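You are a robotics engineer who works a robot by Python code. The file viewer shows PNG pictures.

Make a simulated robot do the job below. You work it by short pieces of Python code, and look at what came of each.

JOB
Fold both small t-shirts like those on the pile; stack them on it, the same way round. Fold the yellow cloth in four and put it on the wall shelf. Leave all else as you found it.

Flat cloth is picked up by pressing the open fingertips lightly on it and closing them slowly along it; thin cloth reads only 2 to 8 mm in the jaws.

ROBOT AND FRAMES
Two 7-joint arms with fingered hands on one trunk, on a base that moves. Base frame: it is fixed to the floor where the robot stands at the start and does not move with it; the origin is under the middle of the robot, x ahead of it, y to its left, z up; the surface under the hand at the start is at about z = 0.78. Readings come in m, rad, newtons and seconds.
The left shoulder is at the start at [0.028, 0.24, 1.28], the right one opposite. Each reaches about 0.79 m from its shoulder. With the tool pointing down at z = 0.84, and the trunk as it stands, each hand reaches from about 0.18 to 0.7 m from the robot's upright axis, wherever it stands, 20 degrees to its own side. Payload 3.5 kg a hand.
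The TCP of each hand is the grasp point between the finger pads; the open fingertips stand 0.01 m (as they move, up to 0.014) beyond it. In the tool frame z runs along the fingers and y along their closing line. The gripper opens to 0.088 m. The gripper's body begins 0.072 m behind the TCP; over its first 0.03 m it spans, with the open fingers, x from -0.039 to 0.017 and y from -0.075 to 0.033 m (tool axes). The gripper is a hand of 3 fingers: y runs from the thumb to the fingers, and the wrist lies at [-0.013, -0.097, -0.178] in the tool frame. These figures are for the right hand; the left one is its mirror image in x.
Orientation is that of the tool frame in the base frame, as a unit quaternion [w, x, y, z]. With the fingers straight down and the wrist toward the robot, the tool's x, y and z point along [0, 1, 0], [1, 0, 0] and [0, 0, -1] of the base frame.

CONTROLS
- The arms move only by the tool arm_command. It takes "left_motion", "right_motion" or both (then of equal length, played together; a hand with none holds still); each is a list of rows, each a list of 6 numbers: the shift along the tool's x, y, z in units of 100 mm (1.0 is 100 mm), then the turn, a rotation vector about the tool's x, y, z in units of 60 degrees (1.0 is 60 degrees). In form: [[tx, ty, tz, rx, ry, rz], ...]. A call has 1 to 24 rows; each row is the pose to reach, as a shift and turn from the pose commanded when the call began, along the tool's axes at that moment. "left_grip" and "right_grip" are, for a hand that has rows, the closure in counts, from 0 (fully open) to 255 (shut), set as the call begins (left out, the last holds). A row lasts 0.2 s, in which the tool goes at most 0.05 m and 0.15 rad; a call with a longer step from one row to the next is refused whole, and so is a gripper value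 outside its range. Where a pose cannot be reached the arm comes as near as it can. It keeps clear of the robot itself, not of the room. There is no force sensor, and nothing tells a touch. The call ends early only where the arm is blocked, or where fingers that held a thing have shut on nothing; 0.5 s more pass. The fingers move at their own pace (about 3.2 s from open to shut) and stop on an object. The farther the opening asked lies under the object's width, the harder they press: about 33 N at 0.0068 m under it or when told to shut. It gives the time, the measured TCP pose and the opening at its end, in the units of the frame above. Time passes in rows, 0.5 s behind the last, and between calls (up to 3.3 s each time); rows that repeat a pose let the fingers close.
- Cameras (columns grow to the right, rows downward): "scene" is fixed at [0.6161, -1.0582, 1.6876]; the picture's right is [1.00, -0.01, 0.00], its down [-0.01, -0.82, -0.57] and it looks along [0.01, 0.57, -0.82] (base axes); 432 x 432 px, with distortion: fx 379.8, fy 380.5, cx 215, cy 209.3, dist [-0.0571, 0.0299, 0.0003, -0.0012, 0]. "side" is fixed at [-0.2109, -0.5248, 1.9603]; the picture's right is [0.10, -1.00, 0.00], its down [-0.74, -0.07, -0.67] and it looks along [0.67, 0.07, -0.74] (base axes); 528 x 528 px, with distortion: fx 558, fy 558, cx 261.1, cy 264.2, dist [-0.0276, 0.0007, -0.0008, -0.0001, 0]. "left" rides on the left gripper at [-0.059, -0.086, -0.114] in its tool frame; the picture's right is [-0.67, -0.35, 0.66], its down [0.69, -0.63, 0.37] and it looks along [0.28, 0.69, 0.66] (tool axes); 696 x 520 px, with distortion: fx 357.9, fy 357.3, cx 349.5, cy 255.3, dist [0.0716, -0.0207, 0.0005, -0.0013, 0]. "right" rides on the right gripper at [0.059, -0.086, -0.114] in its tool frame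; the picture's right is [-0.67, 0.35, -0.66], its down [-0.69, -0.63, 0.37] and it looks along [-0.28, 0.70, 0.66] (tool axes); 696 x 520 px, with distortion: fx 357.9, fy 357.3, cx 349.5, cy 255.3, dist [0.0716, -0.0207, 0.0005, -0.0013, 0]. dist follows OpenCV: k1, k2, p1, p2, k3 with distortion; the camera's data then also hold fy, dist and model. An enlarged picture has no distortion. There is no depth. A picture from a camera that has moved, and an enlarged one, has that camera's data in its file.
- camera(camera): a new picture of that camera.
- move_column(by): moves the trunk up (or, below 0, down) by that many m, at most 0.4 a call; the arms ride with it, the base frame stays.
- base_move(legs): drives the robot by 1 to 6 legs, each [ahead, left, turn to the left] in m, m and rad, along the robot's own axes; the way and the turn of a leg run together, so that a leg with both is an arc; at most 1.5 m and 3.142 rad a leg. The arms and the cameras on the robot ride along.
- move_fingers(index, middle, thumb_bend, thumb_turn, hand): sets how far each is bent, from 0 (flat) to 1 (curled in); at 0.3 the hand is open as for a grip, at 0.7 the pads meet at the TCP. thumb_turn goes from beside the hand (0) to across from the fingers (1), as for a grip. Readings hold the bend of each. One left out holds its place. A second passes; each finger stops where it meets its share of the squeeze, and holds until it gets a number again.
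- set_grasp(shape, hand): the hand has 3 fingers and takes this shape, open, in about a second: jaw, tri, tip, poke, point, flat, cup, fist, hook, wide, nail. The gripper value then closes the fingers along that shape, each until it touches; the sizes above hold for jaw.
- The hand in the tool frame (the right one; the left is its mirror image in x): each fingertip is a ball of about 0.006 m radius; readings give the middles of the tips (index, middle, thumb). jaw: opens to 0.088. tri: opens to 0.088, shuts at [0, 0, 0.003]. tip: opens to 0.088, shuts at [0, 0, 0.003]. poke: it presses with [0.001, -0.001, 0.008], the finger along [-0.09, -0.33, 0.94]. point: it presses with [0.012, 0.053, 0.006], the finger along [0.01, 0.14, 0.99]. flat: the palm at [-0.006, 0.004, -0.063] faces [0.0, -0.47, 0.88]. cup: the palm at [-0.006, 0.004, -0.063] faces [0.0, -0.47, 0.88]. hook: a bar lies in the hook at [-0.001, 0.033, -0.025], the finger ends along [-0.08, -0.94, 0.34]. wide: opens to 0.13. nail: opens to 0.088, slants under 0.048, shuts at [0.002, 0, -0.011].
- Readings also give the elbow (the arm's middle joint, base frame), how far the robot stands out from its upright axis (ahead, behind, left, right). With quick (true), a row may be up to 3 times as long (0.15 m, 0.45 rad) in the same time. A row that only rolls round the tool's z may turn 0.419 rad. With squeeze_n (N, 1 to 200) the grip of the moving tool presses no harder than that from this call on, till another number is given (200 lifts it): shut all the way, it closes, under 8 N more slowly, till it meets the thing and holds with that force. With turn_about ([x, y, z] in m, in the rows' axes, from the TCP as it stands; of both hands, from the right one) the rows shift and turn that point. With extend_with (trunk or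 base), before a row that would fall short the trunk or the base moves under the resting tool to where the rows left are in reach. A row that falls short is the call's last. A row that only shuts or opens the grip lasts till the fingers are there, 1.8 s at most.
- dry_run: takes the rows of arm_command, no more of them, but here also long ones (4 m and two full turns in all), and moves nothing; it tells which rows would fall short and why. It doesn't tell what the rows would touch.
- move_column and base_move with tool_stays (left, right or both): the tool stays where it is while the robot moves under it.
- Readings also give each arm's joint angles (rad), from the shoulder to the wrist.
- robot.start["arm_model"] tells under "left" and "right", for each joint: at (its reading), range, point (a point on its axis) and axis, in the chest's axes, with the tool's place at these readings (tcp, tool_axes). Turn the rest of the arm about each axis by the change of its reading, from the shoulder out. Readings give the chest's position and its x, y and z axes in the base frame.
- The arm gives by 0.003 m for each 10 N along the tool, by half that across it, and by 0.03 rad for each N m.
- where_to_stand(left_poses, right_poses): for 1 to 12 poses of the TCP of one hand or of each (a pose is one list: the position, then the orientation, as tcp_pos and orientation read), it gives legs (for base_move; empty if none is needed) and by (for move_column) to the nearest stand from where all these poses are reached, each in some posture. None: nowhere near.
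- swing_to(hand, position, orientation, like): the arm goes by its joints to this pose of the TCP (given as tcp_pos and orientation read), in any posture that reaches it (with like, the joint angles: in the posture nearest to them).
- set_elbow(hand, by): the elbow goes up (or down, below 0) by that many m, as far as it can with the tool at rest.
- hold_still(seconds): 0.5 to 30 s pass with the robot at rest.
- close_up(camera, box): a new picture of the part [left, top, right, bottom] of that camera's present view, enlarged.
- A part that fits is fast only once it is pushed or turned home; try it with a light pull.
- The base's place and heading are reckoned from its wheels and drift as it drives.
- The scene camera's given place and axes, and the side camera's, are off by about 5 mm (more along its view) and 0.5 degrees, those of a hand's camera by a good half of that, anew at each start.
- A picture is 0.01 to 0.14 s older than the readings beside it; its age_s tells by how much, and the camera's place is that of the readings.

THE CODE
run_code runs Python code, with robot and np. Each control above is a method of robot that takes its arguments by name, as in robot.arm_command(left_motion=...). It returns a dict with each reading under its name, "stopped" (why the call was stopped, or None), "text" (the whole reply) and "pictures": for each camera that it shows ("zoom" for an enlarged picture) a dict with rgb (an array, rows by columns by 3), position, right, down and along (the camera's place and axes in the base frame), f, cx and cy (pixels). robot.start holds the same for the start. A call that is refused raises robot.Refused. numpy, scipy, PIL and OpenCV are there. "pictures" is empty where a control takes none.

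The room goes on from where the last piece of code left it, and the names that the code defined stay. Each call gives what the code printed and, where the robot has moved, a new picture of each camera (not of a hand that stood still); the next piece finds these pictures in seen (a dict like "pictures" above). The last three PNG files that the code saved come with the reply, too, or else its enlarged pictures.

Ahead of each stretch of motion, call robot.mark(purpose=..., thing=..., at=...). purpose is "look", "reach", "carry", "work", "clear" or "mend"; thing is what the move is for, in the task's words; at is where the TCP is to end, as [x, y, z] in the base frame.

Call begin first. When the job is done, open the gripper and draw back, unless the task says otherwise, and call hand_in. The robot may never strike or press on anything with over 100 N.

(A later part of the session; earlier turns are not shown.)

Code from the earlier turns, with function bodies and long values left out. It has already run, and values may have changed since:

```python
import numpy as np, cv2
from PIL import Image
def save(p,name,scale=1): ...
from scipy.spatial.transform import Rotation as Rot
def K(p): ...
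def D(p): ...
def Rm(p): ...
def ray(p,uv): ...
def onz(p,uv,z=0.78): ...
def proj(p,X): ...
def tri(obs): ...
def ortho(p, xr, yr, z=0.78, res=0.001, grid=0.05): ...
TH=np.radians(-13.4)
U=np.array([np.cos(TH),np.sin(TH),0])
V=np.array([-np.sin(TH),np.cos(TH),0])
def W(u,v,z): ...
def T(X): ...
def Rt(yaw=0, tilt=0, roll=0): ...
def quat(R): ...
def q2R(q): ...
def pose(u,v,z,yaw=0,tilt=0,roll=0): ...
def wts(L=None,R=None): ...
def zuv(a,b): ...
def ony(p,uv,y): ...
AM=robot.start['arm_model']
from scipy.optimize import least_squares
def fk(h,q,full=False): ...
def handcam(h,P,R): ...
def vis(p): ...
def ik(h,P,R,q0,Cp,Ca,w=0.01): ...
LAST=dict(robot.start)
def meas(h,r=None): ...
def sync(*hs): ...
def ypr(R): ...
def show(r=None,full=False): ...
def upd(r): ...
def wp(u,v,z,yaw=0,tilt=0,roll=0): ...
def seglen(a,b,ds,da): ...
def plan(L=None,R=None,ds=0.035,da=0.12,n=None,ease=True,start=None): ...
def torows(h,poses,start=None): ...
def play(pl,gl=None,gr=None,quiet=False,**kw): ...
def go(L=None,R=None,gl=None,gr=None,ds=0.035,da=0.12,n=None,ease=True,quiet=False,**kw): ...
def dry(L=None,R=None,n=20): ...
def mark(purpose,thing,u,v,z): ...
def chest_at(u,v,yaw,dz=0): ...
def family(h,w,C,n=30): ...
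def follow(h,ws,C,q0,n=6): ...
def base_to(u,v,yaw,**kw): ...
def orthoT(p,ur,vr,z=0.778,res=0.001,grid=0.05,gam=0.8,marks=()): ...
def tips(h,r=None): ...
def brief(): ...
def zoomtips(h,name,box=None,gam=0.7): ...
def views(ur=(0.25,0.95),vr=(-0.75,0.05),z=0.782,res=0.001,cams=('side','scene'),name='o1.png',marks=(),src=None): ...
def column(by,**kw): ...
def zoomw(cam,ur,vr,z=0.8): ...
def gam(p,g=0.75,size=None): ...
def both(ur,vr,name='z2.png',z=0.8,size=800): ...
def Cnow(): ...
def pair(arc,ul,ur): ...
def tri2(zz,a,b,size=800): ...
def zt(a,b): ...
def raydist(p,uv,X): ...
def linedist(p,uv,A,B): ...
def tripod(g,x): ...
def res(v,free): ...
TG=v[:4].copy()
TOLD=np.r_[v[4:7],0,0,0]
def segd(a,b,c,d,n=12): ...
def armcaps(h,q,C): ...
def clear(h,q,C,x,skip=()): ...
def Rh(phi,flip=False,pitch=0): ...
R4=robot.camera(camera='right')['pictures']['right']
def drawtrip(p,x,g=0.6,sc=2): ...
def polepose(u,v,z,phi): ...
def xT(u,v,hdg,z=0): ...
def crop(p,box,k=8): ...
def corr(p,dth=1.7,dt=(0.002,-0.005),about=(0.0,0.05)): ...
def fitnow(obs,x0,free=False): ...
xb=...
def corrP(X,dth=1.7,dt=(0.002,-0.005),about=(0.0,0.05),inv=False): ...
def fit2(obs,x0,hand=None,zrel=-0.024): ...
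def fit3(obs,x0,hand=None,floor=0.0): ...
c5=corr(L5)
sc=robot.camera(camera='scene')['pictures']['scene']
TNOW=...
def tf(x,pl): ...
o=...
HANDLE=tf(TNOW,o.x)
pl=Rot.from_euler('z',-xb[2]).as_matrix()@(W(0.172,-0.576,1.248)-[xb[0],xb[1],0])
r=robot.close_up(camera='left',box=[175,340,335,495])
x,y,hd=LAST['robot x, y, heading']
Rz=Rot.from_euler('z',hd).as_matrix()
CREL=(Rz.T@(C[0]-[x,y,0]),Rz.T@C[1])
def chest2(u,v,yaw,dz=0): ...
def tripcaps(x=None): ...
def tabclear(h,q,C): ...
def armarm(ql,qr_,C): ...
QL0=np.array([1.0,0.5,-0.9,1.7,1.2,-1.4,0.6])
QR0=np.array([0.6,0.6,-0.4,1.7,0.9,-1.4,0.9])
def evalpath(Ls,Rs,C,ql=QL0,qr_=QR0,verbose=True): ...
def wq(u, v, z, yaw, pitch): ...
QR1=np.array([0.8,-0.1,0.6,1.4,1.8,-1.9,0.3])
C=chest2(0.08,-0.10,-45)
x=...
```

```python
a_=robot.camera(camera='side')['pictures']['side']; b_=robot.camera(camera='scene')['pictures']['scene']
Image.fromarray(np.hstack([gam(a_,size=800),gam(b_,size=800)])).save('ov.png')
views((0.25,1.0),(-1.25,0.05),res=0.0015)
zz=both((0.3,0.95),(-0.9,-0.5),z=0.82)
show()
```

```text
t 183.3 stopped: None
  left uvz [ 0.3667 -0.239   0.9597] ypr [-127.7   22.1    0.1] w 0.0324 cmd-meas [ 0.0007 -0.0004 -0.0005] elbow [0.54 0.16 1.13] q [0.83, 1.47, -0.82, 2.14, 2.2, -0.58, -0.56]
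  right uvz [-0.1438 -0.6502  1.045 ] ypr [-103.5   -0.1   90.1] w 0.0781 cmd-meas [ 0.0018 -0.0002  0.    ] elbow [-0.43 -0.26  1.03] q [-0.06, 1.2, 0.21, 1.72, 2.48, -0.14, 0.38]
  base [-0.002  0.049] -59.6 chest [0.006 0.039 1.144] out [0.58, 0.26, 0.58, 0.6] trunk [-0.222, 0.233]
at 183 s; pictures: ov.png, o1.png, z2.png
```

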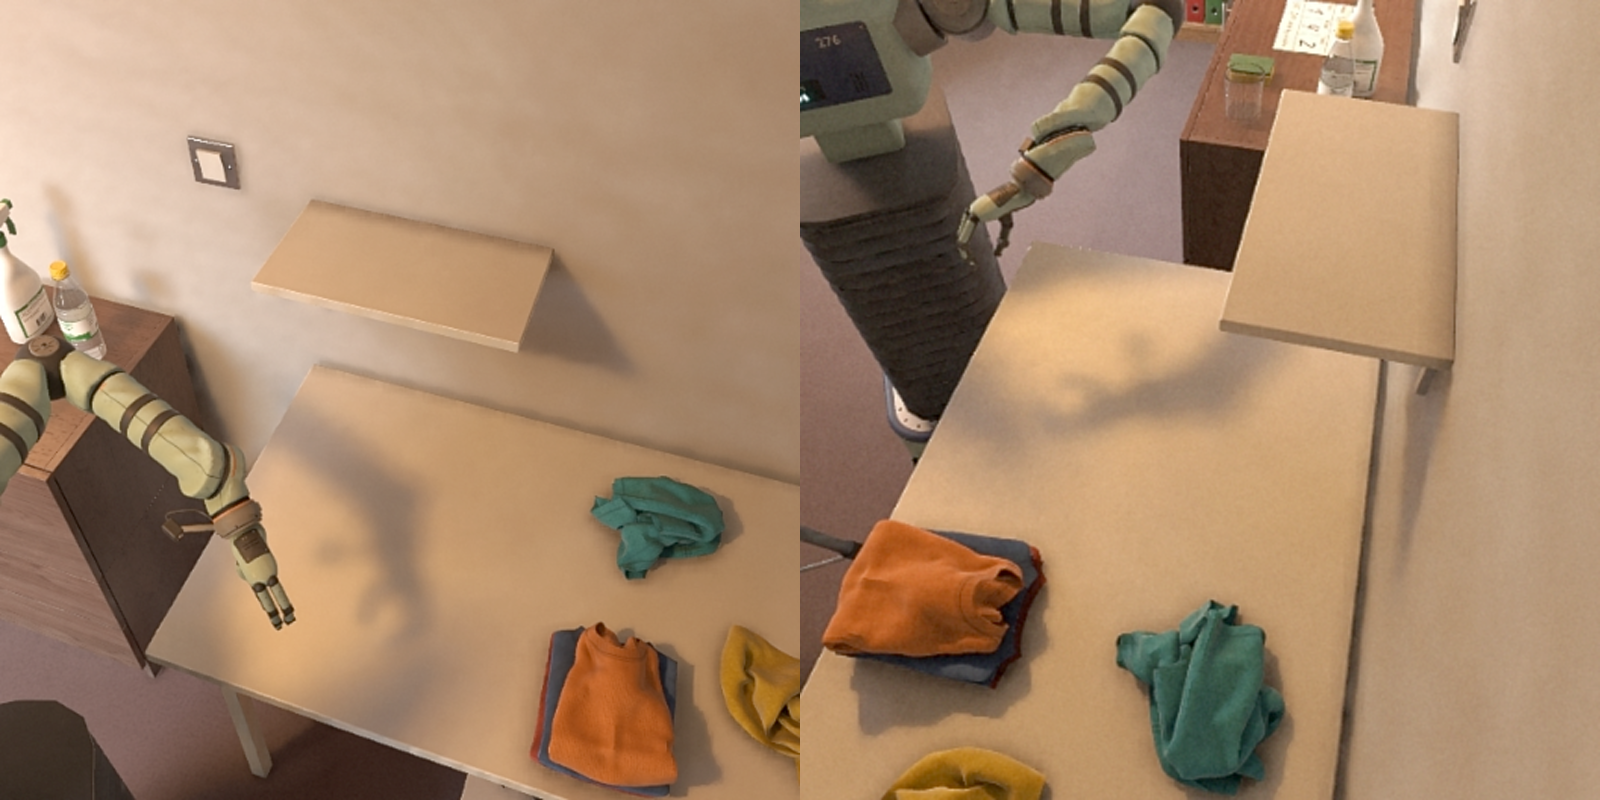

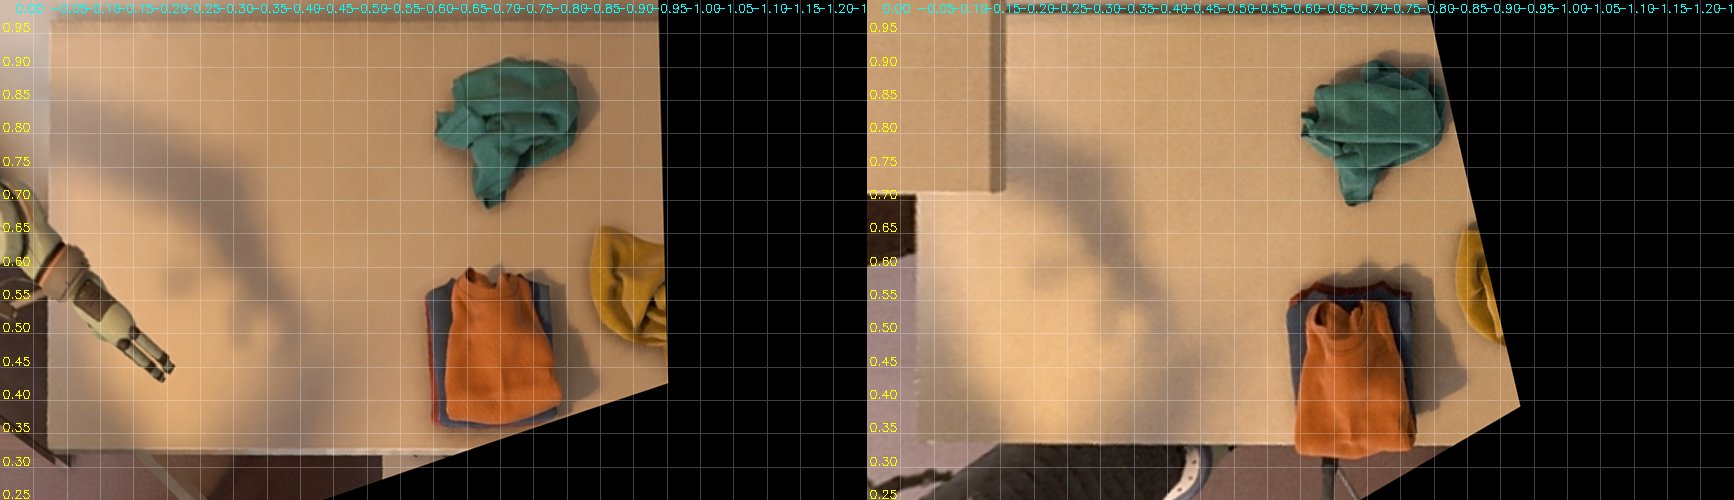

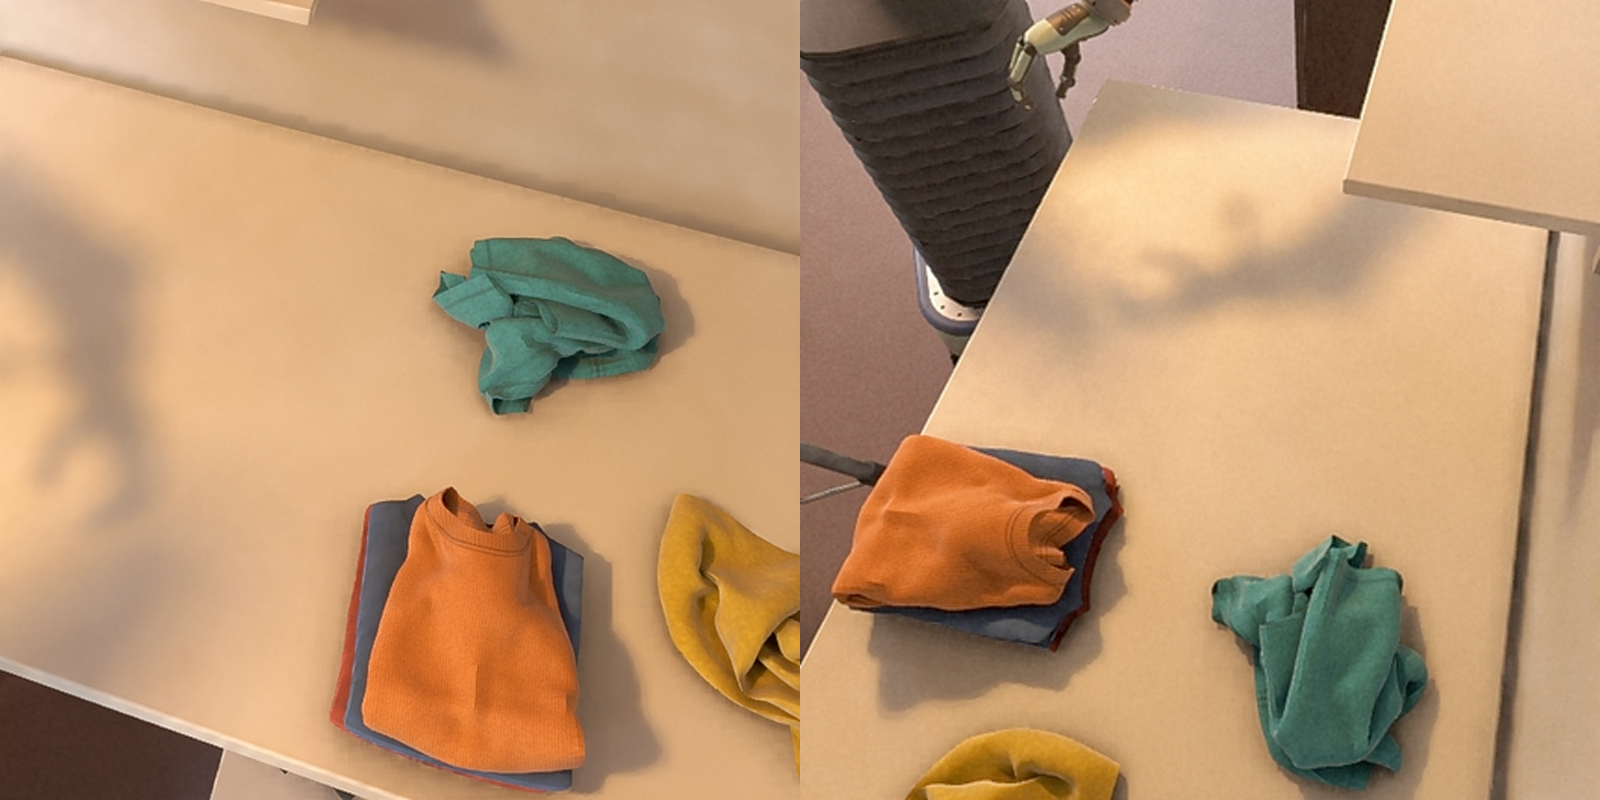

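```python
pl_=robot.camera(camera='left')['pictures']['left']; pr_=robot.camera(camera='right')['pictures']['right']
Image.fromarray(np.hstack([gam(pl_),gam(pr_)])).save('h.png')
zz=both((0.33,0.6),(-0.8,-0.58),z=0.84)
print(T(HANDLE))
```

```text
[ 0.13527868 -0.82553294  1.05080646]
at 183 s; pictures: h.png, z2.png
```

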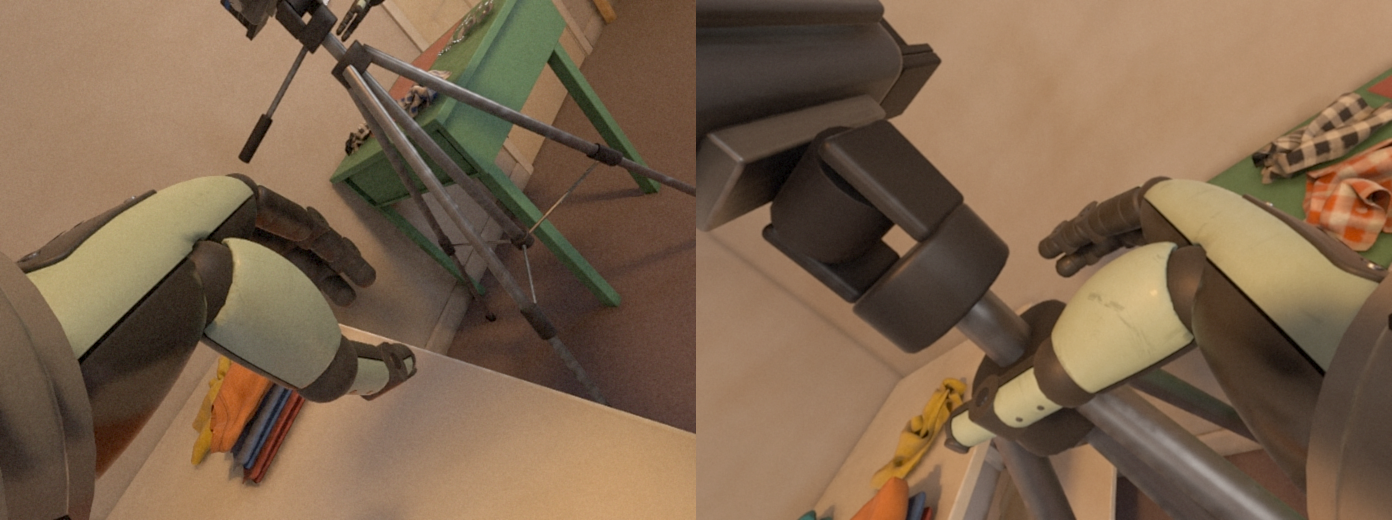

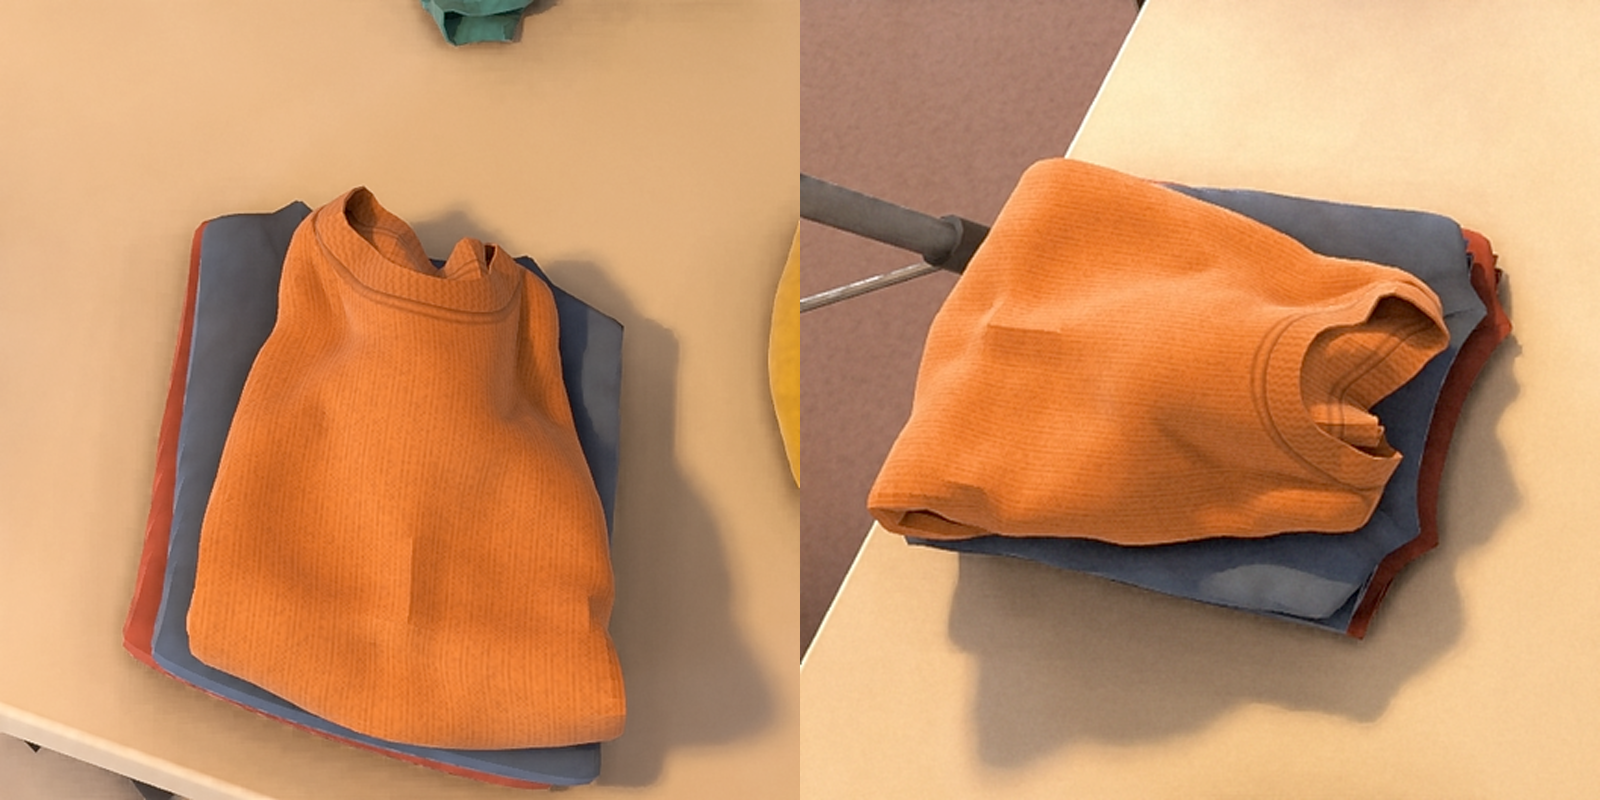

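```python
z1=robot.close_up(camera='left',box=[170,340,330,500])['pictures']['zoom']
z2=robot.close_up(camera='right',box=[130,360,290,520])['pictures']['zoom']
Image.fromarray(np.hstack([gam(z1,0.6,800),gam(z2,0.6,800)])).save('h.png')
PLh=pl_
print(proj(corr(pl_),np.array([HANDLE,W(0.15,-0.72,1.03)])))
o,d=ray(corr(pl_),(245,160)); 
for s_ in np.arange(0.4,0.9,0.05): print(T(o+d*s_).round(3))
```

```text
[[242.84061044 156.88010581]
 [259.91806444 153.93929363]]
[ 0.264 -0.476  1.039]
[ 0.247 -0.523  1.04 ]
[ 0.23 -0.57  1.04]
[ 0.213 -0.617  1.041]
[ 0.196 -0.664  1.042]
[ 0.179 -0.711  1.043]
[ 0.162 -0.758  1.043]
[ 0.145 -0.805  1.044]
[ 0.128 -0.852  1.045]
[ 0.111 -0.899  1.045]
at 183 s; pictures: h.png
```

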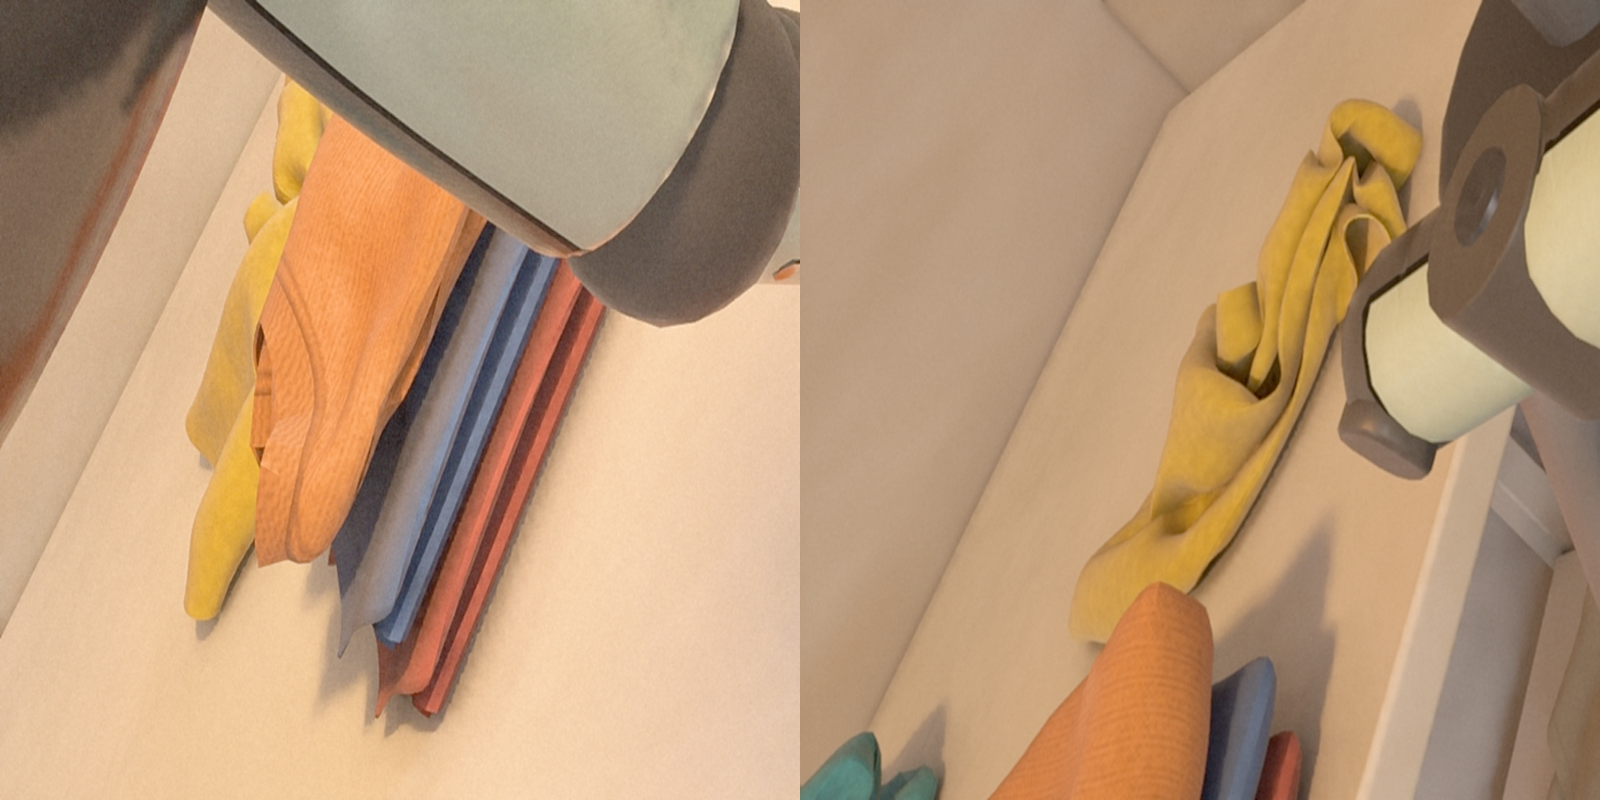

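```python
print(np.array(AM['right']['range']).round(2).tolist())
def corrC(C): 
    Rz=Rot.from_euler('z',1.7,degrees=True).as_matrix(); return corrP(C[0]),Rz@C[1]
def simpath(h,ws,C,q0,Cc=None,every=2,start=None,w=0.02):
    pl=plan(**{('L' if h=='left' else 'R'):ws},start=start)[h]; q=np.array(q0)
    for i,p in enumerate(pl):
        q,e,pp=ik(h,p[0],p[1],q,*C,w=w)
        if i%every==0 or i==len(pl)-1: print(i,T(p[0]).round(2),ypr(p[1]).round(0),'e%.3f'%e,'q',q.round(2),'el',T(pp[3]).round(2),'wr',T(pp[5]).round(2),clear(h,q,Cc or C,None),'tab %.2f'%tabclear(h,q,Cc or C))
    return q
Cn=Cnow(); sync()
ws=[(W(-0.18,-0.58,1.03),Rh(-20)),wp(-0.16,-0.50,0.95,-90,15,55),wp(-0.02,-0.47,0.88,-70,20,15),wp(0.12,-0.44,0.88,-45,15,0)]
print(ypr(Rh(-20)))
q_=simpath('right',ws,Cn,LAST['right_joint angles'],corrC(Cn))
print(dry(R=ws))
```

```text
[[-1.15, 2.97], [-0.4, 2.57], [-2.57, 2.57], [0.03, 2.51], [-2.86, 2.86], [-2.86, 2.86], [-3.0, 3.0]]
[-110.   -0.   90.]
0 [-0.15 -0.63  1.04] [-105.   -0.   90.] e0.000 q [-0.16  1.18  0.26  1.79  2.46 -0.1   0.36] el [-0.43 -0.24  1.03] wr [-0.3  -0.49  1.03] (np.float64(-0.029), 'fing4') tab 0.56
2 [-0.18 -0.58  1.03] [-109.    1.   88.] e0.000 q [-0.43  1.1   0.41  1.99  2.4   0.03  0.3 ] el [-0.46 -0.18  1.03] wr [-0.32 -0.43  1.02] (np.float64(0.031), 'fing4') tab 0.56
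4 [-0.17 -0.55  1.  ] [-103.    7.   77.] e0.000 q [-0.52  1.12  0.42  2.03  2.32 -0.05  0.23] el [-0.46 -0.17  1.05] wr [-0.32 -0.41  1.01] (np.float64(0.051), 'fing4') tab 0.56
6 [-0.17 -0.52  0.97] [-96.  12.  65.] e0.000 q [-0.62  1.18  0.42  2.08  2.23 -0.06  0.14] el [-0.47 -0.16  1.07] wr [-0.32 -0.4   1.01] (np.float64(0.07), 'fing2') tab 0.56
8 [-0.15 -0.5   0.95] [-89.  16.  53.] e0.000 q [-0.75  1.36  0.39  2.15  2.15  0.1   0.03] el [-0.48 -0.18  1.12] wr [-0.3  -0.38  1.01] (np.float64(0.089), 'fing2') tab 0.56
10 [-0.1  -0.49  0.92] [-82.  19.  39.] e0.000 q [-0.74  1.84  0.16  2.25  2.23  0.62 -0.25] el [-0.43 -0.27  1.21] wr [-0.24 -0.37  1.01] (np.float64(0.104), 'fing0') tab 0.49
12 [-0.05 -0.48  0.9 ] [-75.  20.  25.] e0.000 q [-0.99  2.34  0.31  2.29  2.36  1.04 -0.42] el [-0.31 -0.35  1.26] wr [-0.17 -0.36  1.01] (np.float64(0.103), 'fing0') tab 0.42
14 [ 0.   -0.47  0.88] [-66.  20.  12.] e0.000 q [-1.08  2.57  0.51  2.27  2.62  1.14 -0.72] el [-0.24 -0.38  1.26] wr [-0.1  -0.35  1.01] (np.float64(0.092), 'fore5') tab 0.36
16 [ 0.07 -0.45  0.88] [-54.  17.   5.] e0.019 q [-1.15  2.57  0.77  2.21  2.86  0.93 -1.02] el [-0.24 -0.38  1.25] wr [-0.06 -0.36  1.03] (np.float64(0.08), 'fore5') tab 0.33
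18 [ 0.12 -0.44  0.88] [-45.  15.   0.] e0.050 q [-1.15  2.57  0.82  2.18  2.86  0.77 -1.07] el [-0.24 -0.38  1.25] wr [-0.04 -0.37  1.04] (np.float64(0.074), 'fore5') tab 0.33
every row is in reach
right fingertips at the last pose, as now bent (base frame): [[0.042, -0.49, 0.888], [0.031, -0.498, 0.887], [-0.008, -0.42, 0.865]]
at 183 s; pictures: scene, side
```

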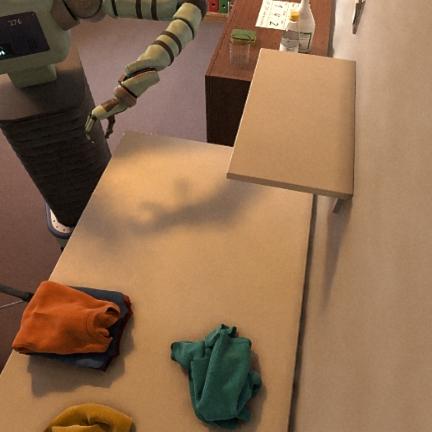

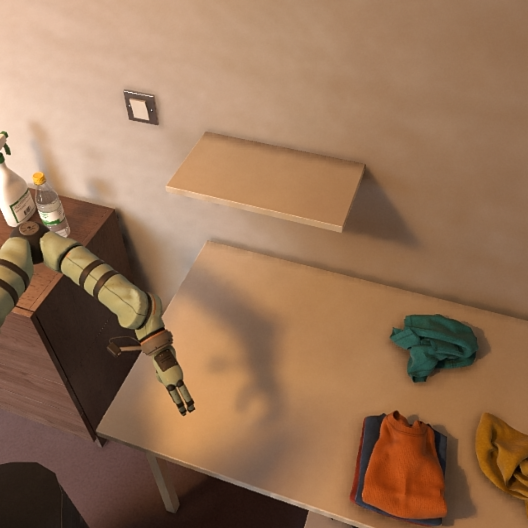

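```python
ws=[(W(-0.175,-0.585,1.02),Rh(-22)),wp(-0.13,-0.51,0.89,-90,25,55),wp(0.0,-0.47,0.82,-75,25,15),wp(0.12,-0.44,0.86,-50,25,0)]
q_=simpath('right',ws,Cn,LAST['right_joint angles'],corrC(Cn))
r=robot.dry_run(right_motion=torows('right',plan(R=ws)['right'])); print(r.keys()); print(r['text'])
for w_ in ws[1:]:
    print(T(w_[0]).round(2))
    fam=family('right',w_,Cn,40)
    for f_ in fam[::5]: print('   ',f_.round(2),clear('right',f_[:7],corrC(Cn),None))
```

```text
0 [-0.15 -0.63  1.04] [-106.   -0.   90.] e0.000 q [-0.15  1.17  0.25  1.79  2.45 -0.07  0.36] el [-0.43 -0.24  1.03] wr [-0.3  -0.49  1.03] (np.float64(-0.03), 'fing4') tab 0.56
2 [-0.17 -0.58  1.01] [-111.    2.   88.] e0.000 q [-0.39  1.08  0.34  1.99  2.36  0.1   0.26] el [-0.45 -0.18  1.02] wr [-0.3  -0.43  1.  ] (np.float64(0.023), 'fing4') tab 0.56
4 [-0.16 -0.56  0.97] [-106.   10.   79.] e0.000 q [-0.39  1.    0.31  2.    2.23 -0.    0.13] el [-0.45 -0.17  1.  ] wr [-0.3  -0.41  0.98] (np.float64(0.035), 'fing2') tab 0.56
6 [-0.15 -0.54  0.93] [-100.   18.   68.] e0.000 q [-0.39  0.94  0.26  2.01  2.1  -0.07  0.  ] el [-0.44 -0.15  0.99] wr [-0.3  -0.4   0.95] (np.float64(0.051), 'fing2') tab 0.54
8 [-0.13 -0.51  0.89] [-91.  24.  57.] e0.000 q [-0.41  0.92  0.19  2.02  1.97 -0.08 -0.13] el [-0.44 -0.15  0.98] wr [-0.28 -0.39  0.93] (np.float64(0.073), 'fing2') tab 0.51
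10 [-0.09 -0.5   0.87] [-85.  26.  42.] e0.000 q [-0.26  1.34 -0.26  2.14  2.21  0.52 -0.64] el [-0.45 -0.23  1.06] wr [-0.23 -0.37  0.94] (np.float64(0.087), 'fing0') tab 0.45
12 [-0.04 -0.48  0.84] [-79.  26.  27.] e0.000 q [ 0.08  1.32 -0.62  2.24  2.47  0.89 -1.25] el [-0.41 -0.28  1.05] wr [-0.16 -0.35  0.94] (np.float64(0.088), 'fing0') tab 0.38
14 [ 0.01 -0.47  0.82] [-73.  25.  14.] e0.000 q [ 0.34  1.15 -0.82  2.25  2.52  1.23 -1.74] el [-0.37 -0.31  1.  ] wr [-0.09 -0.33  0.94] (np.float64(0.101), 'fing0') tab 0.31
16 [ 0.07 -0.45  0.84] [-60.  26.   6.] e0.000 q [ 0.55  1.05 -0.93  2.25  2.6   1.32 -2.02] el [-0.32 -0.34  0.99] wr [-0.03 -0.33  0.96] (np.float64(0.14), 'fing0') tab 0.27
18 [ 0.12 -0.44  0.86] [-50.  25.   0.] e0.000 q [ 0.71  0.97 -1.    2.23  2.68  1.38 -2.2 ] el [-0.28 -0.37  0.99] wr [ 0.01 -0.32  0.98] (np.float64(0.177), 'fing0') tab 0.25
dict_keys(['stopped', 'text', 'every row is in reach', 'right fingertips at the last pose, as now bent (base frame)', 'pictures'])
every row is in reach
right fingertips at the last pose, as now bent (base frame): [[0.038, -0.49, 0.875], [0.026, -0.498, 0.875], [-0.004, -0.421, 0.838]]
[-0.13 -0.51  0.89]
    [ 0.2  -0.08  1.02  2.06  1.63 -1.56  0.25 -0.16 -0.14  0.84  0.32] (np.float64(0.075), 'fing2')
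    [ 0.96 -0.18  1.88  2.06  2.86  2.55  1.47 -0.02 -0.27  0.92  0.  ] (np.float64(0.075), 'fing2')
    [-0.41  0.93  0.18  2.02 -1.2   0.07  2.93 -0.44 -0.15  0.99  0.07] (np.float64(0.075), 'fing2')
    [-0.42  1.    0.13  2.02  0.67  0.04  1.12 -0.45 -0.16  1.    0.49] (np.float64(0.075), 'fing2')
    [-0.34  1.55 -0.32  2.03 -1.26 -0.7  -2.52 -0.45 -0.25  1.13  0.48] (np.float64(0.075), 'fing2')
    [ 1.07  1.76 -2.01  2.06 -1.03 -1.17 -2.28 -0.4  -0.32  1.19  0.45] (np.float64(0.075), 'fing2')
[-0.   -0.47  0.82]
    [-0.09  0.22 -0.01  2.22  0.32 -1.02  0.74 -0.26 -0.11  0.85  0.29] (np.float64(0.096), 'fing0')
    [-0.08  0.45 -0.14  2.22  0.22 -1.02  1.05 -0.31 -0.15  0.87  0.29] (np.float64(0.096), 'fing0')
    [ 0.78  1.33 -1.4   2.26  0.02 -1.36  2.56 -0.34 -0.37  1.08  0.26] (np.float64(0.096), 'fing0')
    [ 1.71  1.02 -2.57  2.23  0.2  -1.68 -2.88 -0.19 -0.43  1.18  0.  ] (np.float64(0.031), 'upper5')
[ 0.12 -0.44  0.86]
    [ 0.14 -0.03 -0.14  2.2   0.34 -1.31  0.36 -0.15 -0.13  0.84  0.32] (np.float64(0.177), 'fing0')
    [ 0.13 -0.4   0.07  2.19  0.35 -1.3  -0.09 -0.07 -0.07  0.86  0.  ] (np.float64(0.177), 'fing0')
    [ 0.58  0.88 -0.84  2.22  2.69  1.37 -2.36 -0.28 -0.34  0.96  0.17] (np.float64(0.177), 'fing0')
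    [ 1.01  1.07 -1.36  2.24  0.32 -1.41  2.04 -0.26 -0.4   1.06  0.28] (np.float64(0.135), 'fore5')
at 183 s; pictures: scene, side
```

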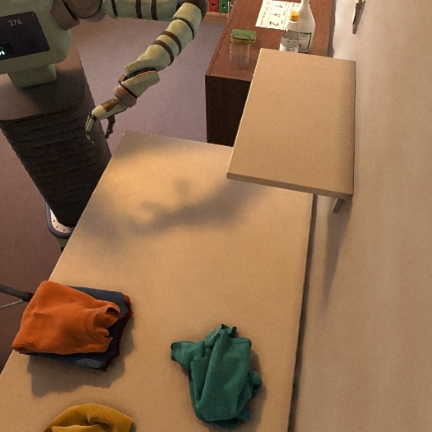

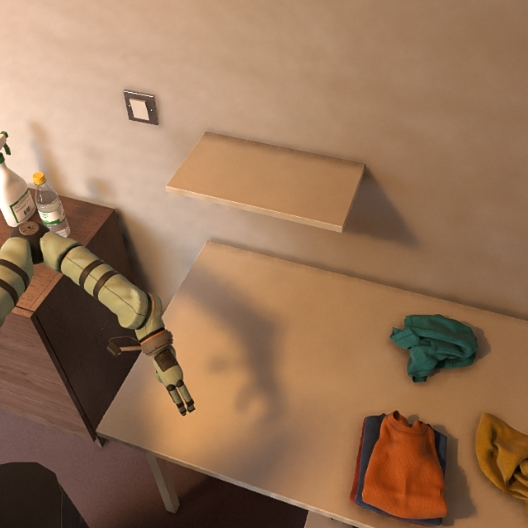

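```python
mark('clear','camcorder tripod',-0.13,-0.51,0.89)
r=go(R=ws[:2],gr=135,ds=0.03)
print(clear('right',np.array(LAST['right_joint angles']),corrC(Cnow()),None))
```

```text
t 185.7 stopped: None
  left uvz [ 0.3669 -0.2388  0.9597] ypr [-127.7   22.1    0.1] w 0.0324 cmd-meas [-0.0002 -0.0003  0.    ] elbow [0.54 0.16 1.13] q [0.83, 1.47, -0.82, 2.13, 2.2, -0.58, -0.56]
  right uvz [-0.1301 -0.5085  0.8902] ypr [-90.   25.1  54.9] w 0.0407 cmd-meas [ 0.0001 -0.0015 -0.0002] elbow [-0.44 -0.15  0.99] q [-0.42, 0.95, 0.17, 2.04, 1.87, -0.04, -0.07]
  base [-0.002  0.049] -59.6 chest [0.006 0.04  1.144] out [0.47, 0.26, 0.58, 0.55] trunk [-0.222, 0.233]
(np.float64(0.079), 'fing2')
at 186 s; pictures: scene, right, side
```

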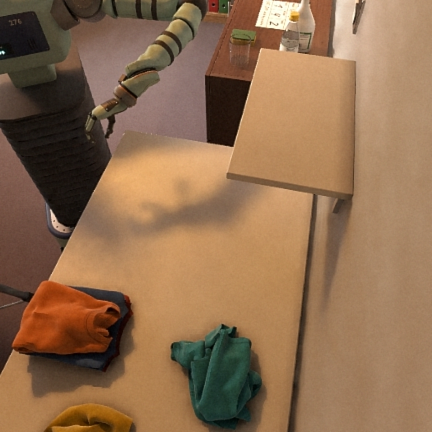

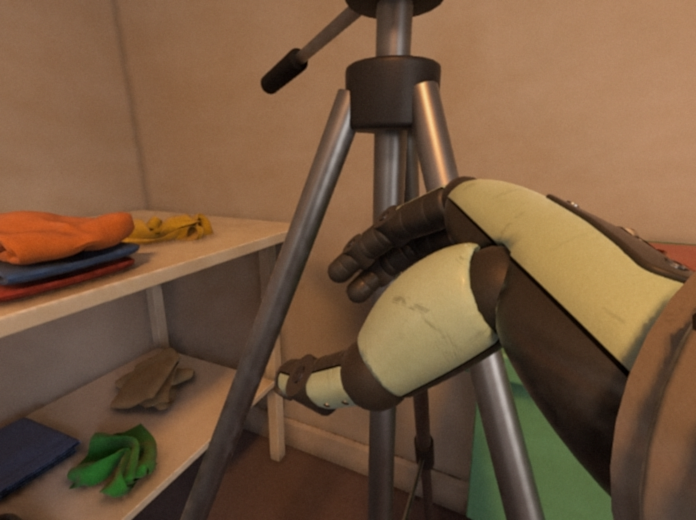

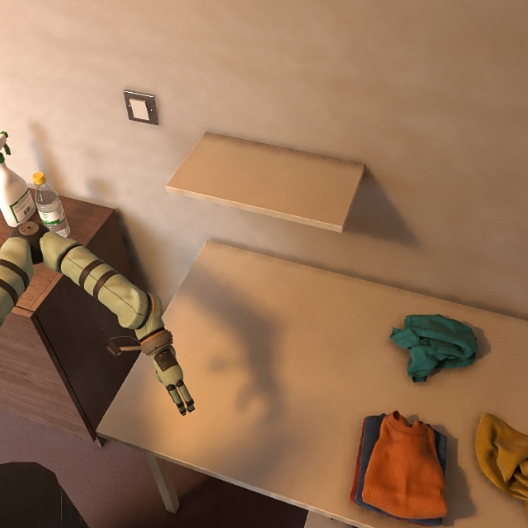

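```python
PRh=seen['right']
X,e=tri([(corr(PLh),np.array([246,158.])),(corr(PRh),np.array([269,85.]))]); print(T(X).round(3),e)
X2,e=tri([(corr(PLh),np.array([265,117.])),(corr(PRh),np.array([297,58.]))]); print(T(X2).round(3),e)
z2=robot.close_up(camera='right',box=[0,150,220,315])['pictures']['zoom']
z3=robot.close_up(camera='right',box=[0,320,240,500])['pictures']['zoom']
Image.fromarray(np.hstack([gam(z2,0.6),gam(z3,0.6)])).save('h.png')
```

```text
[ 0.134 -0.821  1.047] [0.0016324156732464067, 0.0016324156732464626]
[ 0.062 -0.776  1.062] [0.00020072286210180018, 0.00020072286210209747]
at 186 s; pictures: h.png
```

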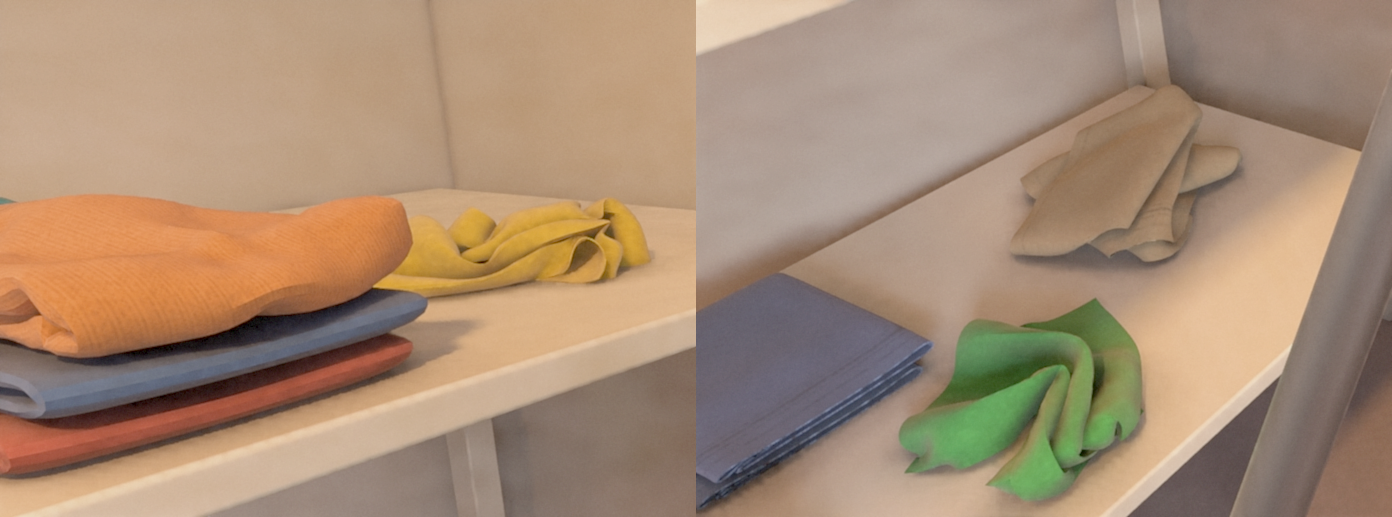

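```python
def tripcaps(x=None):
    x=TNOW; f,t,c,top,hub=tripod(TG,x)
    return [(f[i],t[i],0.015) for i in range(3)]+[(hub,top+[0,0,0.15],0.015),(top-[0,0,0.01],top+[0,0,0.09],0.045),(W(-0.09,-0.76,1.21),W(-0.09,-0.57,1.21),0.065),(top+[0,0,0.10],W(0.134,-0.821,1.047),0.015)]
def onplane(p,uv,n,d0):
    o,d=ray(p,uv); return T(o+d*(d0-o@n)/(d@n))
zc=corr(z2)
for nm,uv,uu in [('blue top R',(412,292),0.372),('blue R mid',(428,305),0.366),('red bot R',(412,355),0.366),('blue top mid',(240,328),0.365),('blue top L',(40,378),0.36),('orange R top',(400,200),0.36),('orange R bot',(385,280),0.36),('orange L top',(30,285),0.36),('orange L bot',(70,355),0.36),('table edge',(500,375),0.33)]:
    print(nm,onplane(zc,np.array(uv,float),U,uu).round(3))
for st in [(0.08,-0.11,-45),(0.08,-0.16,-45),(0.08,-0.16,-35),(0.08,-0.16,-55)]:
  for yl,yr in [(-55,-15),(-40,-5)]:
    print(st,yl,yr)
    Ls=[wp(0.37,-0.63,0.835,yl,20),wp(0.45,-0.63,1.05,yl,30),wp(0.60,-0.62,1.04,yl,40)]
    Rs=[wp(0.37,-0.755,0.835,yr,20),wp(0.45,-0.755,1.05,yr,30),wp(0.61,-0.75,1.04,yr,40)]
    evalpath(Ls,Rs,chest2(*st),QL0,np.array([0.8,0.2,0.2,1.2,0.9,-1.4,0]))
```

```text
blue top R [ 0.372 -0.769  0.826]
blue R mid [ 0.366 -0.772  0.819]
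red bot R [ 0.366 -0.759  0.795]
blue top mid [ 0.365 -0.682  0.829]
blue top L [ 0.36  -0.607  0.828]
orange R top [ 0.36  -0.762  0.875]
orange R bot [ 0.36  -0.748  0.838]
orange L top [ 0.36  -0.611  0.864]
orange L bot [ 0.36  -0.618  0.835]
table edge [ 0.33  -0.78   0.783]
(0.08, -0.11, -45) -55 -15
 L [ 0.37 -0.63  0.84] e0.000 q [ 1.2 -0.1 -1.   1.   0.3 -1.3  1.6] el [ 0.39 -0.23  0.98] tab 0.09 | R e0.000 q [ 0.7  0.3  0.3  1.2  1.1 -1.3 -0.4] el [ 0.05 -0.5   0.92] trip (np.float64(0.074), 'fore6') tab 0.07 | aa 0.034 palm/cam
 L [ 0.45 -0.63  1.05] e0.000 q [ 1.4  0.1 -0.7  1.4  0.5 -1.6  1.4] el [ 0.46 -0.23  1.05] tab 0.21 | R e0.000 q [ 1.1  0.3  0.3  1.3  1.1 -1.4 -0.1] el [ 0.12 -0.54  1.  ] trip (np.float64(0.107), 'upper5') tab 0.20 | aa 0.044 palm/cam
 L [ 0.6  -0.62  1.04] e0.000 q [ 1.3  0.4 -0.8  1.3  0.3 -1.1  1.3] el [ 0.52 -0.18  1.05] tab 0.19 | R e0.009 q [ 1.6  0.1  1.3  0.2  0.4 -0.6 -1.1] el [ 0.2  -0.52  1.13] trip (np.float64(0.109), 'upper5') tab 0.18 | aa 0.042 fing/fing
(0.08, -0.11, -45) -40 -5
 L [ 0.37 -0.63  0.84] e0.000 q [ 1.3 -0.2 -1.   0.8  0.3 -1.5  1.9] el [ 0.35 -0.25  1.01] tab 0.09 | R e0.000 q [ 0.8  0.3  0.3  1.1  1.3 -1.4 -0.6] el [ 0.06 -0.51  0.93] trip (np.float64(0.057), 'fore6') tab 0.08 | aa 0.026 cam/fore
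 L [ 0.45 -0.63  1.05] e0.000 q [ 1.4  0.  -0.8  1.2  0.5 -1.8  1.7] el [ 0.43 -0.26  1.07] tab 0.21 | R e0.000 q [ 1.2  0.3  0.3  1.1  1.3 -1.5 -0.3] el [ 0.12 -0.55  1.02] trip (np.float64(0.1), 'fore6') tab 0.20 | aa 0.041 cam/fore
 L [ 0.6  -0.62  1.04] e0.000 q [ 1.4  0.3 -0.9  1.2  0.3 -1.4  1.6] el [ 0.5  -0.21  1.07] tab 0.18 | R e0.024 q [ 1.6  0.2  1.4  0.2  0.4 -0.8 -1.2] el [ 0.19 -0.53  1.13] trip (np.float64(0.105), 'upper5') tab 0.17 | aa 0.032 cam/cam
(0.08, -0.16, -45) -55 -15
 L [ 0.37 -0.63  0.84] e0.000 q [ 1.   0.  -1.   1.4  0.2 -1.5  1.6] el [ 0.41 -0.24  0.94] tab 0.09 | R e0.000 q [ 0.6  0.2  0.2  1.5  1.  -1.3 -0.2] el [ 0.04 -0.52  0.89] trip (np.float64(0.052), 'fore0') tab 0.07 | aa 0.034 palm/cam
 L [ 0.45 -0.63  1.05] e0.000 q [ 1.2  0.1 -0.6  1.6  0.5 -1.8  1.4] el [ 0.46 -0.26  1.01] tab 0.17 | R e0.000 q [ 1.   0.2  0.2  1.5  1.  -1.5  0.1] el [ 0.12 -0.57  0.97] trip (np.float64(0.079), 'upper5') tab 0.18 | aa 0.044 palm/cam
 L [ 0.6  -0.62  1.04] e0.000 q [ 1.1  0.5 -0.7  1.5  0.4 -1.2  1.2] el [ 0.53 -0.19  1.02] tab 0.18 | R e0.000 q [ 1.3  0.1  0.1  0.7  0.9 -0.7 -0.4] el [ 0.19 -0.55  1.06] trip (np.float64(0.08), 'upper5') tab 0.16 | aa 0.046 fing/cam
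(0.08, -0.16, -45) -40 -5
 L [ 0.37 -0.63  0.84] e0.000 q [ 1.  -0.1 -1.   1.2  0.2 -1.8  1.9] el [ 0.38 -0.26  0.95] tab 0.09 | R e0.000 q [ 0.7  0.2  0.3  1.4  1.2 -1.4 -0.4] el [ 0.05 -0.53  0.9 ] trip (np.float64(0.047), 'fore0') tab 0.08 | aa 0.033 cam/fore
 L [ 0.45 -0.63  1.05] e0.000 q [ 1.3  0.  -0.7  1.5  0.4 -2.   1.6] el [ 0.43 -0.28  1.01] tab 0.17 | R e0.000 q [ 1.1  0.3  0.2  1.4  1.3 -1.5 -0.1] el [ 0.12 -0.58  0.99] trip (np.float64(0.075), 'upper5') tab 0.19 | aa 0.045 fing/fing
 L [ 0.6  -0.62  1.04] e0.000 q [ 1.2  0.4 -0.7  1.5  0.3 -1.5  1.5] el [ 0.51 -0.22  1.03] tab 0.18 | R e0.000 q [ 1.5  0.2  0.3  0.4  1.2 -0.8 -0.8] el [ 0.2  -0.56  1.1 ] trip (np.float64(0.075), 'upper5') tab 0.18 | aa 0.050 fing/fing
(0.08, -0.16, -35) -55 -15
 L [ 0.37 -0.63  0.84] e0.000 q [ 1.1 -0.2 -1.   1.1  0.2 -1.3  1.5] el [ 0.38 -0.22  0.97] tab 0.09 | R e0.000 q [ 0.5  0.3  0.4  1.6  1.1 -1.4 -0.2] el [ 0.04 -0.52  0.87] trip (np.float64(0.046), 'fore0') tab 0.07 | aa 0.034 palm/cam
 L [ 0.45 -0.63  1.05] e0.000 q [ 1.3 -0.  -0.7  1.4  0.5 -1.6  1.4] el [ 0.44 -0.23  1.04] tab 0.20 | R e0.000 q [ 0.9  0.4  0.3  1.7  1.1 -1.6  0.2] el [ 0.13 -0.58  0.95] trip (np.float64(0.084), 'upper5') tab 0.17 | aa 0.044 palm/cam
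 L [ 0.6  -0.62  1.04] e0.000 q [ 1.3  0.3 -0.8  1.3  0.3 -1.   1.2] el [ 0.5  -0.18  1.04] tab 0.19 | R e0.000 q [ 1.1  0.3  0.2  1.1  0.8 -0.9 -0.2] el [ 0.21 -0.56  1.  ] trip (np.float64(0.087), 'upper5') tab 0.12 | aa 0.046 fing/cam
(0.08, -0.16, -35) -40 -5
 L [ 0.37 -0.63  0.84] e0.000 q [ 1.2 -0.3 -1.1  1.   0.3 -1.6  1.9] el [ 0.35 -0.25  0.99] tab 0.09 | R e0.000 q [ 0.5  0.3  0.4  1.5  1.3 -1.5 -0.3] el [ 0.05 -0.54  0.88] trip (np.float64(0.038), 'fore0') tab 0.08 | aa 0.032 cam/fore
 L [ 0.45 -0.63  1.05] e0.000 q [ 1.4 -0.1 -0.8  1.3  0.4 -1.8  1.6] el [ 0.42 -0.26  1.05] tab 0.21 | R e0.000 q [ 0.9  0.5  0.3  1.6  1.3 -1.6  0. ] el [ 0.12 -0.6   0.97] trip (np.float64(0.081), 'fore6') tab 0.18 | aa 0.045 fing/fing
 L [ 0.6  -0.62  1.04] e0.000 q [ 1.4  0.2 -0.9  1.2  0.3 -1.3  1.6] el [ 0.49 -0.21  1.06] tab 0.18 | R e0.000 q [ 1.2  0.3  0.3  1.   1.1 -1.  -0.4] el [ 0.21 -0.58  1.02] trip (np.float64(0.086), 'upper5') tab 0.14 | aa 0.050 fing/fing
(0.08, -0.16, -55) -55 -15
 L [ 0.37 -0.63  0.84] e0.000 q [ 0.8  0.1 -0.9  1.6  0.2 -1.7  1.6] el [ 0.42 -0.25  0.92] tab 0.08 | R e0.000 q [ 0.8  0.1  0.1  1.2  1.  -1.2 -0.3] el [ 0.04 -0.51  0.91] trip (np.float64(0.061), 'fore0') tab 0.07 | aa 0.034 palm/cam
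 L [ 0.45 -0.63  1.05] e0.000 q [ 1.1  0.3 -0.5  1.8  0.5 -1.9  1.4] el [ 0.47 -0.28  0.98] tab 0.14 | R e0.000 q [ 1.2  0.1  0.1  1.2  1.  -1.4 -0. ] el [ 0.1  -0.55  1.  ] trip (np.float64(0.078), 'upper5') tab 0.20 | aa 0.044 palm/cam
 L [ 0.6  -0.62  1.04] e0.000 q [ 1.   0.6 -0.5  1.7  0.4 -1.3  1.2] el [ 0.55 -0.2   0.99] tab 0.15 | R e0.019 q [ 1.7 -0.1  1.4  0.2  0.2 -0.5 -1.1] el [ 0.18 -0.53  1.13] trip (np.float64(0.075), 'upper5') tab 0.17 | aa 0.038 fing/fing
(0.08, -0.16, -55) -40 -5
 L [ 0.37 -0.63  0.84] e0.000 q [ 0.9  0.  -0.8  1.4  0.2 -1.9  1.9] el [ 0.39 -0.27  0.92] tab 0.08 | R e0.000 q [ 0.9  0.1  0.2  1.1  1.2 -1.3 -0.5] el [ 0.05 -0.53  0.93] trip (np.float64(0.057), 'fore6') tab 0.08 | aa 0.034 cam/fore
 L [ 0.45 -0.63  1.05] e0.000 q [ 1.1  0.1 -0.5  1.7  0.4 -2.2  1.6] el [ 0.43 -0.31  0.98] tab 0.14 | R e0.000 q [ 1.2  0.1  0.2  1.1  1.2 -1.4 -0.2] el [ 0.1  -0.56  1.02] trip (np.float64(0.071), 'upper5') tab 0.21 | aa 0.045 fing/fing
 L [ 0.6  -0.62  1.04] e0.000 q [ 1.   0.5 -0.6  1.7  0.3 -1.6  1.5] el [ 0.53 -0.24  1.  ] tab 0.16 | R e0.032 q [ 1.7 -0.1  1.5  0.2  0.3 -0.7 -1.2] el [ 0.17 -0.54  1.13] trip (np.float64(0.072), 'upper5') tab 0.17 | aa 0.026 cam/cam
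at 186 s; pictures: none, as the robot has not moved
```

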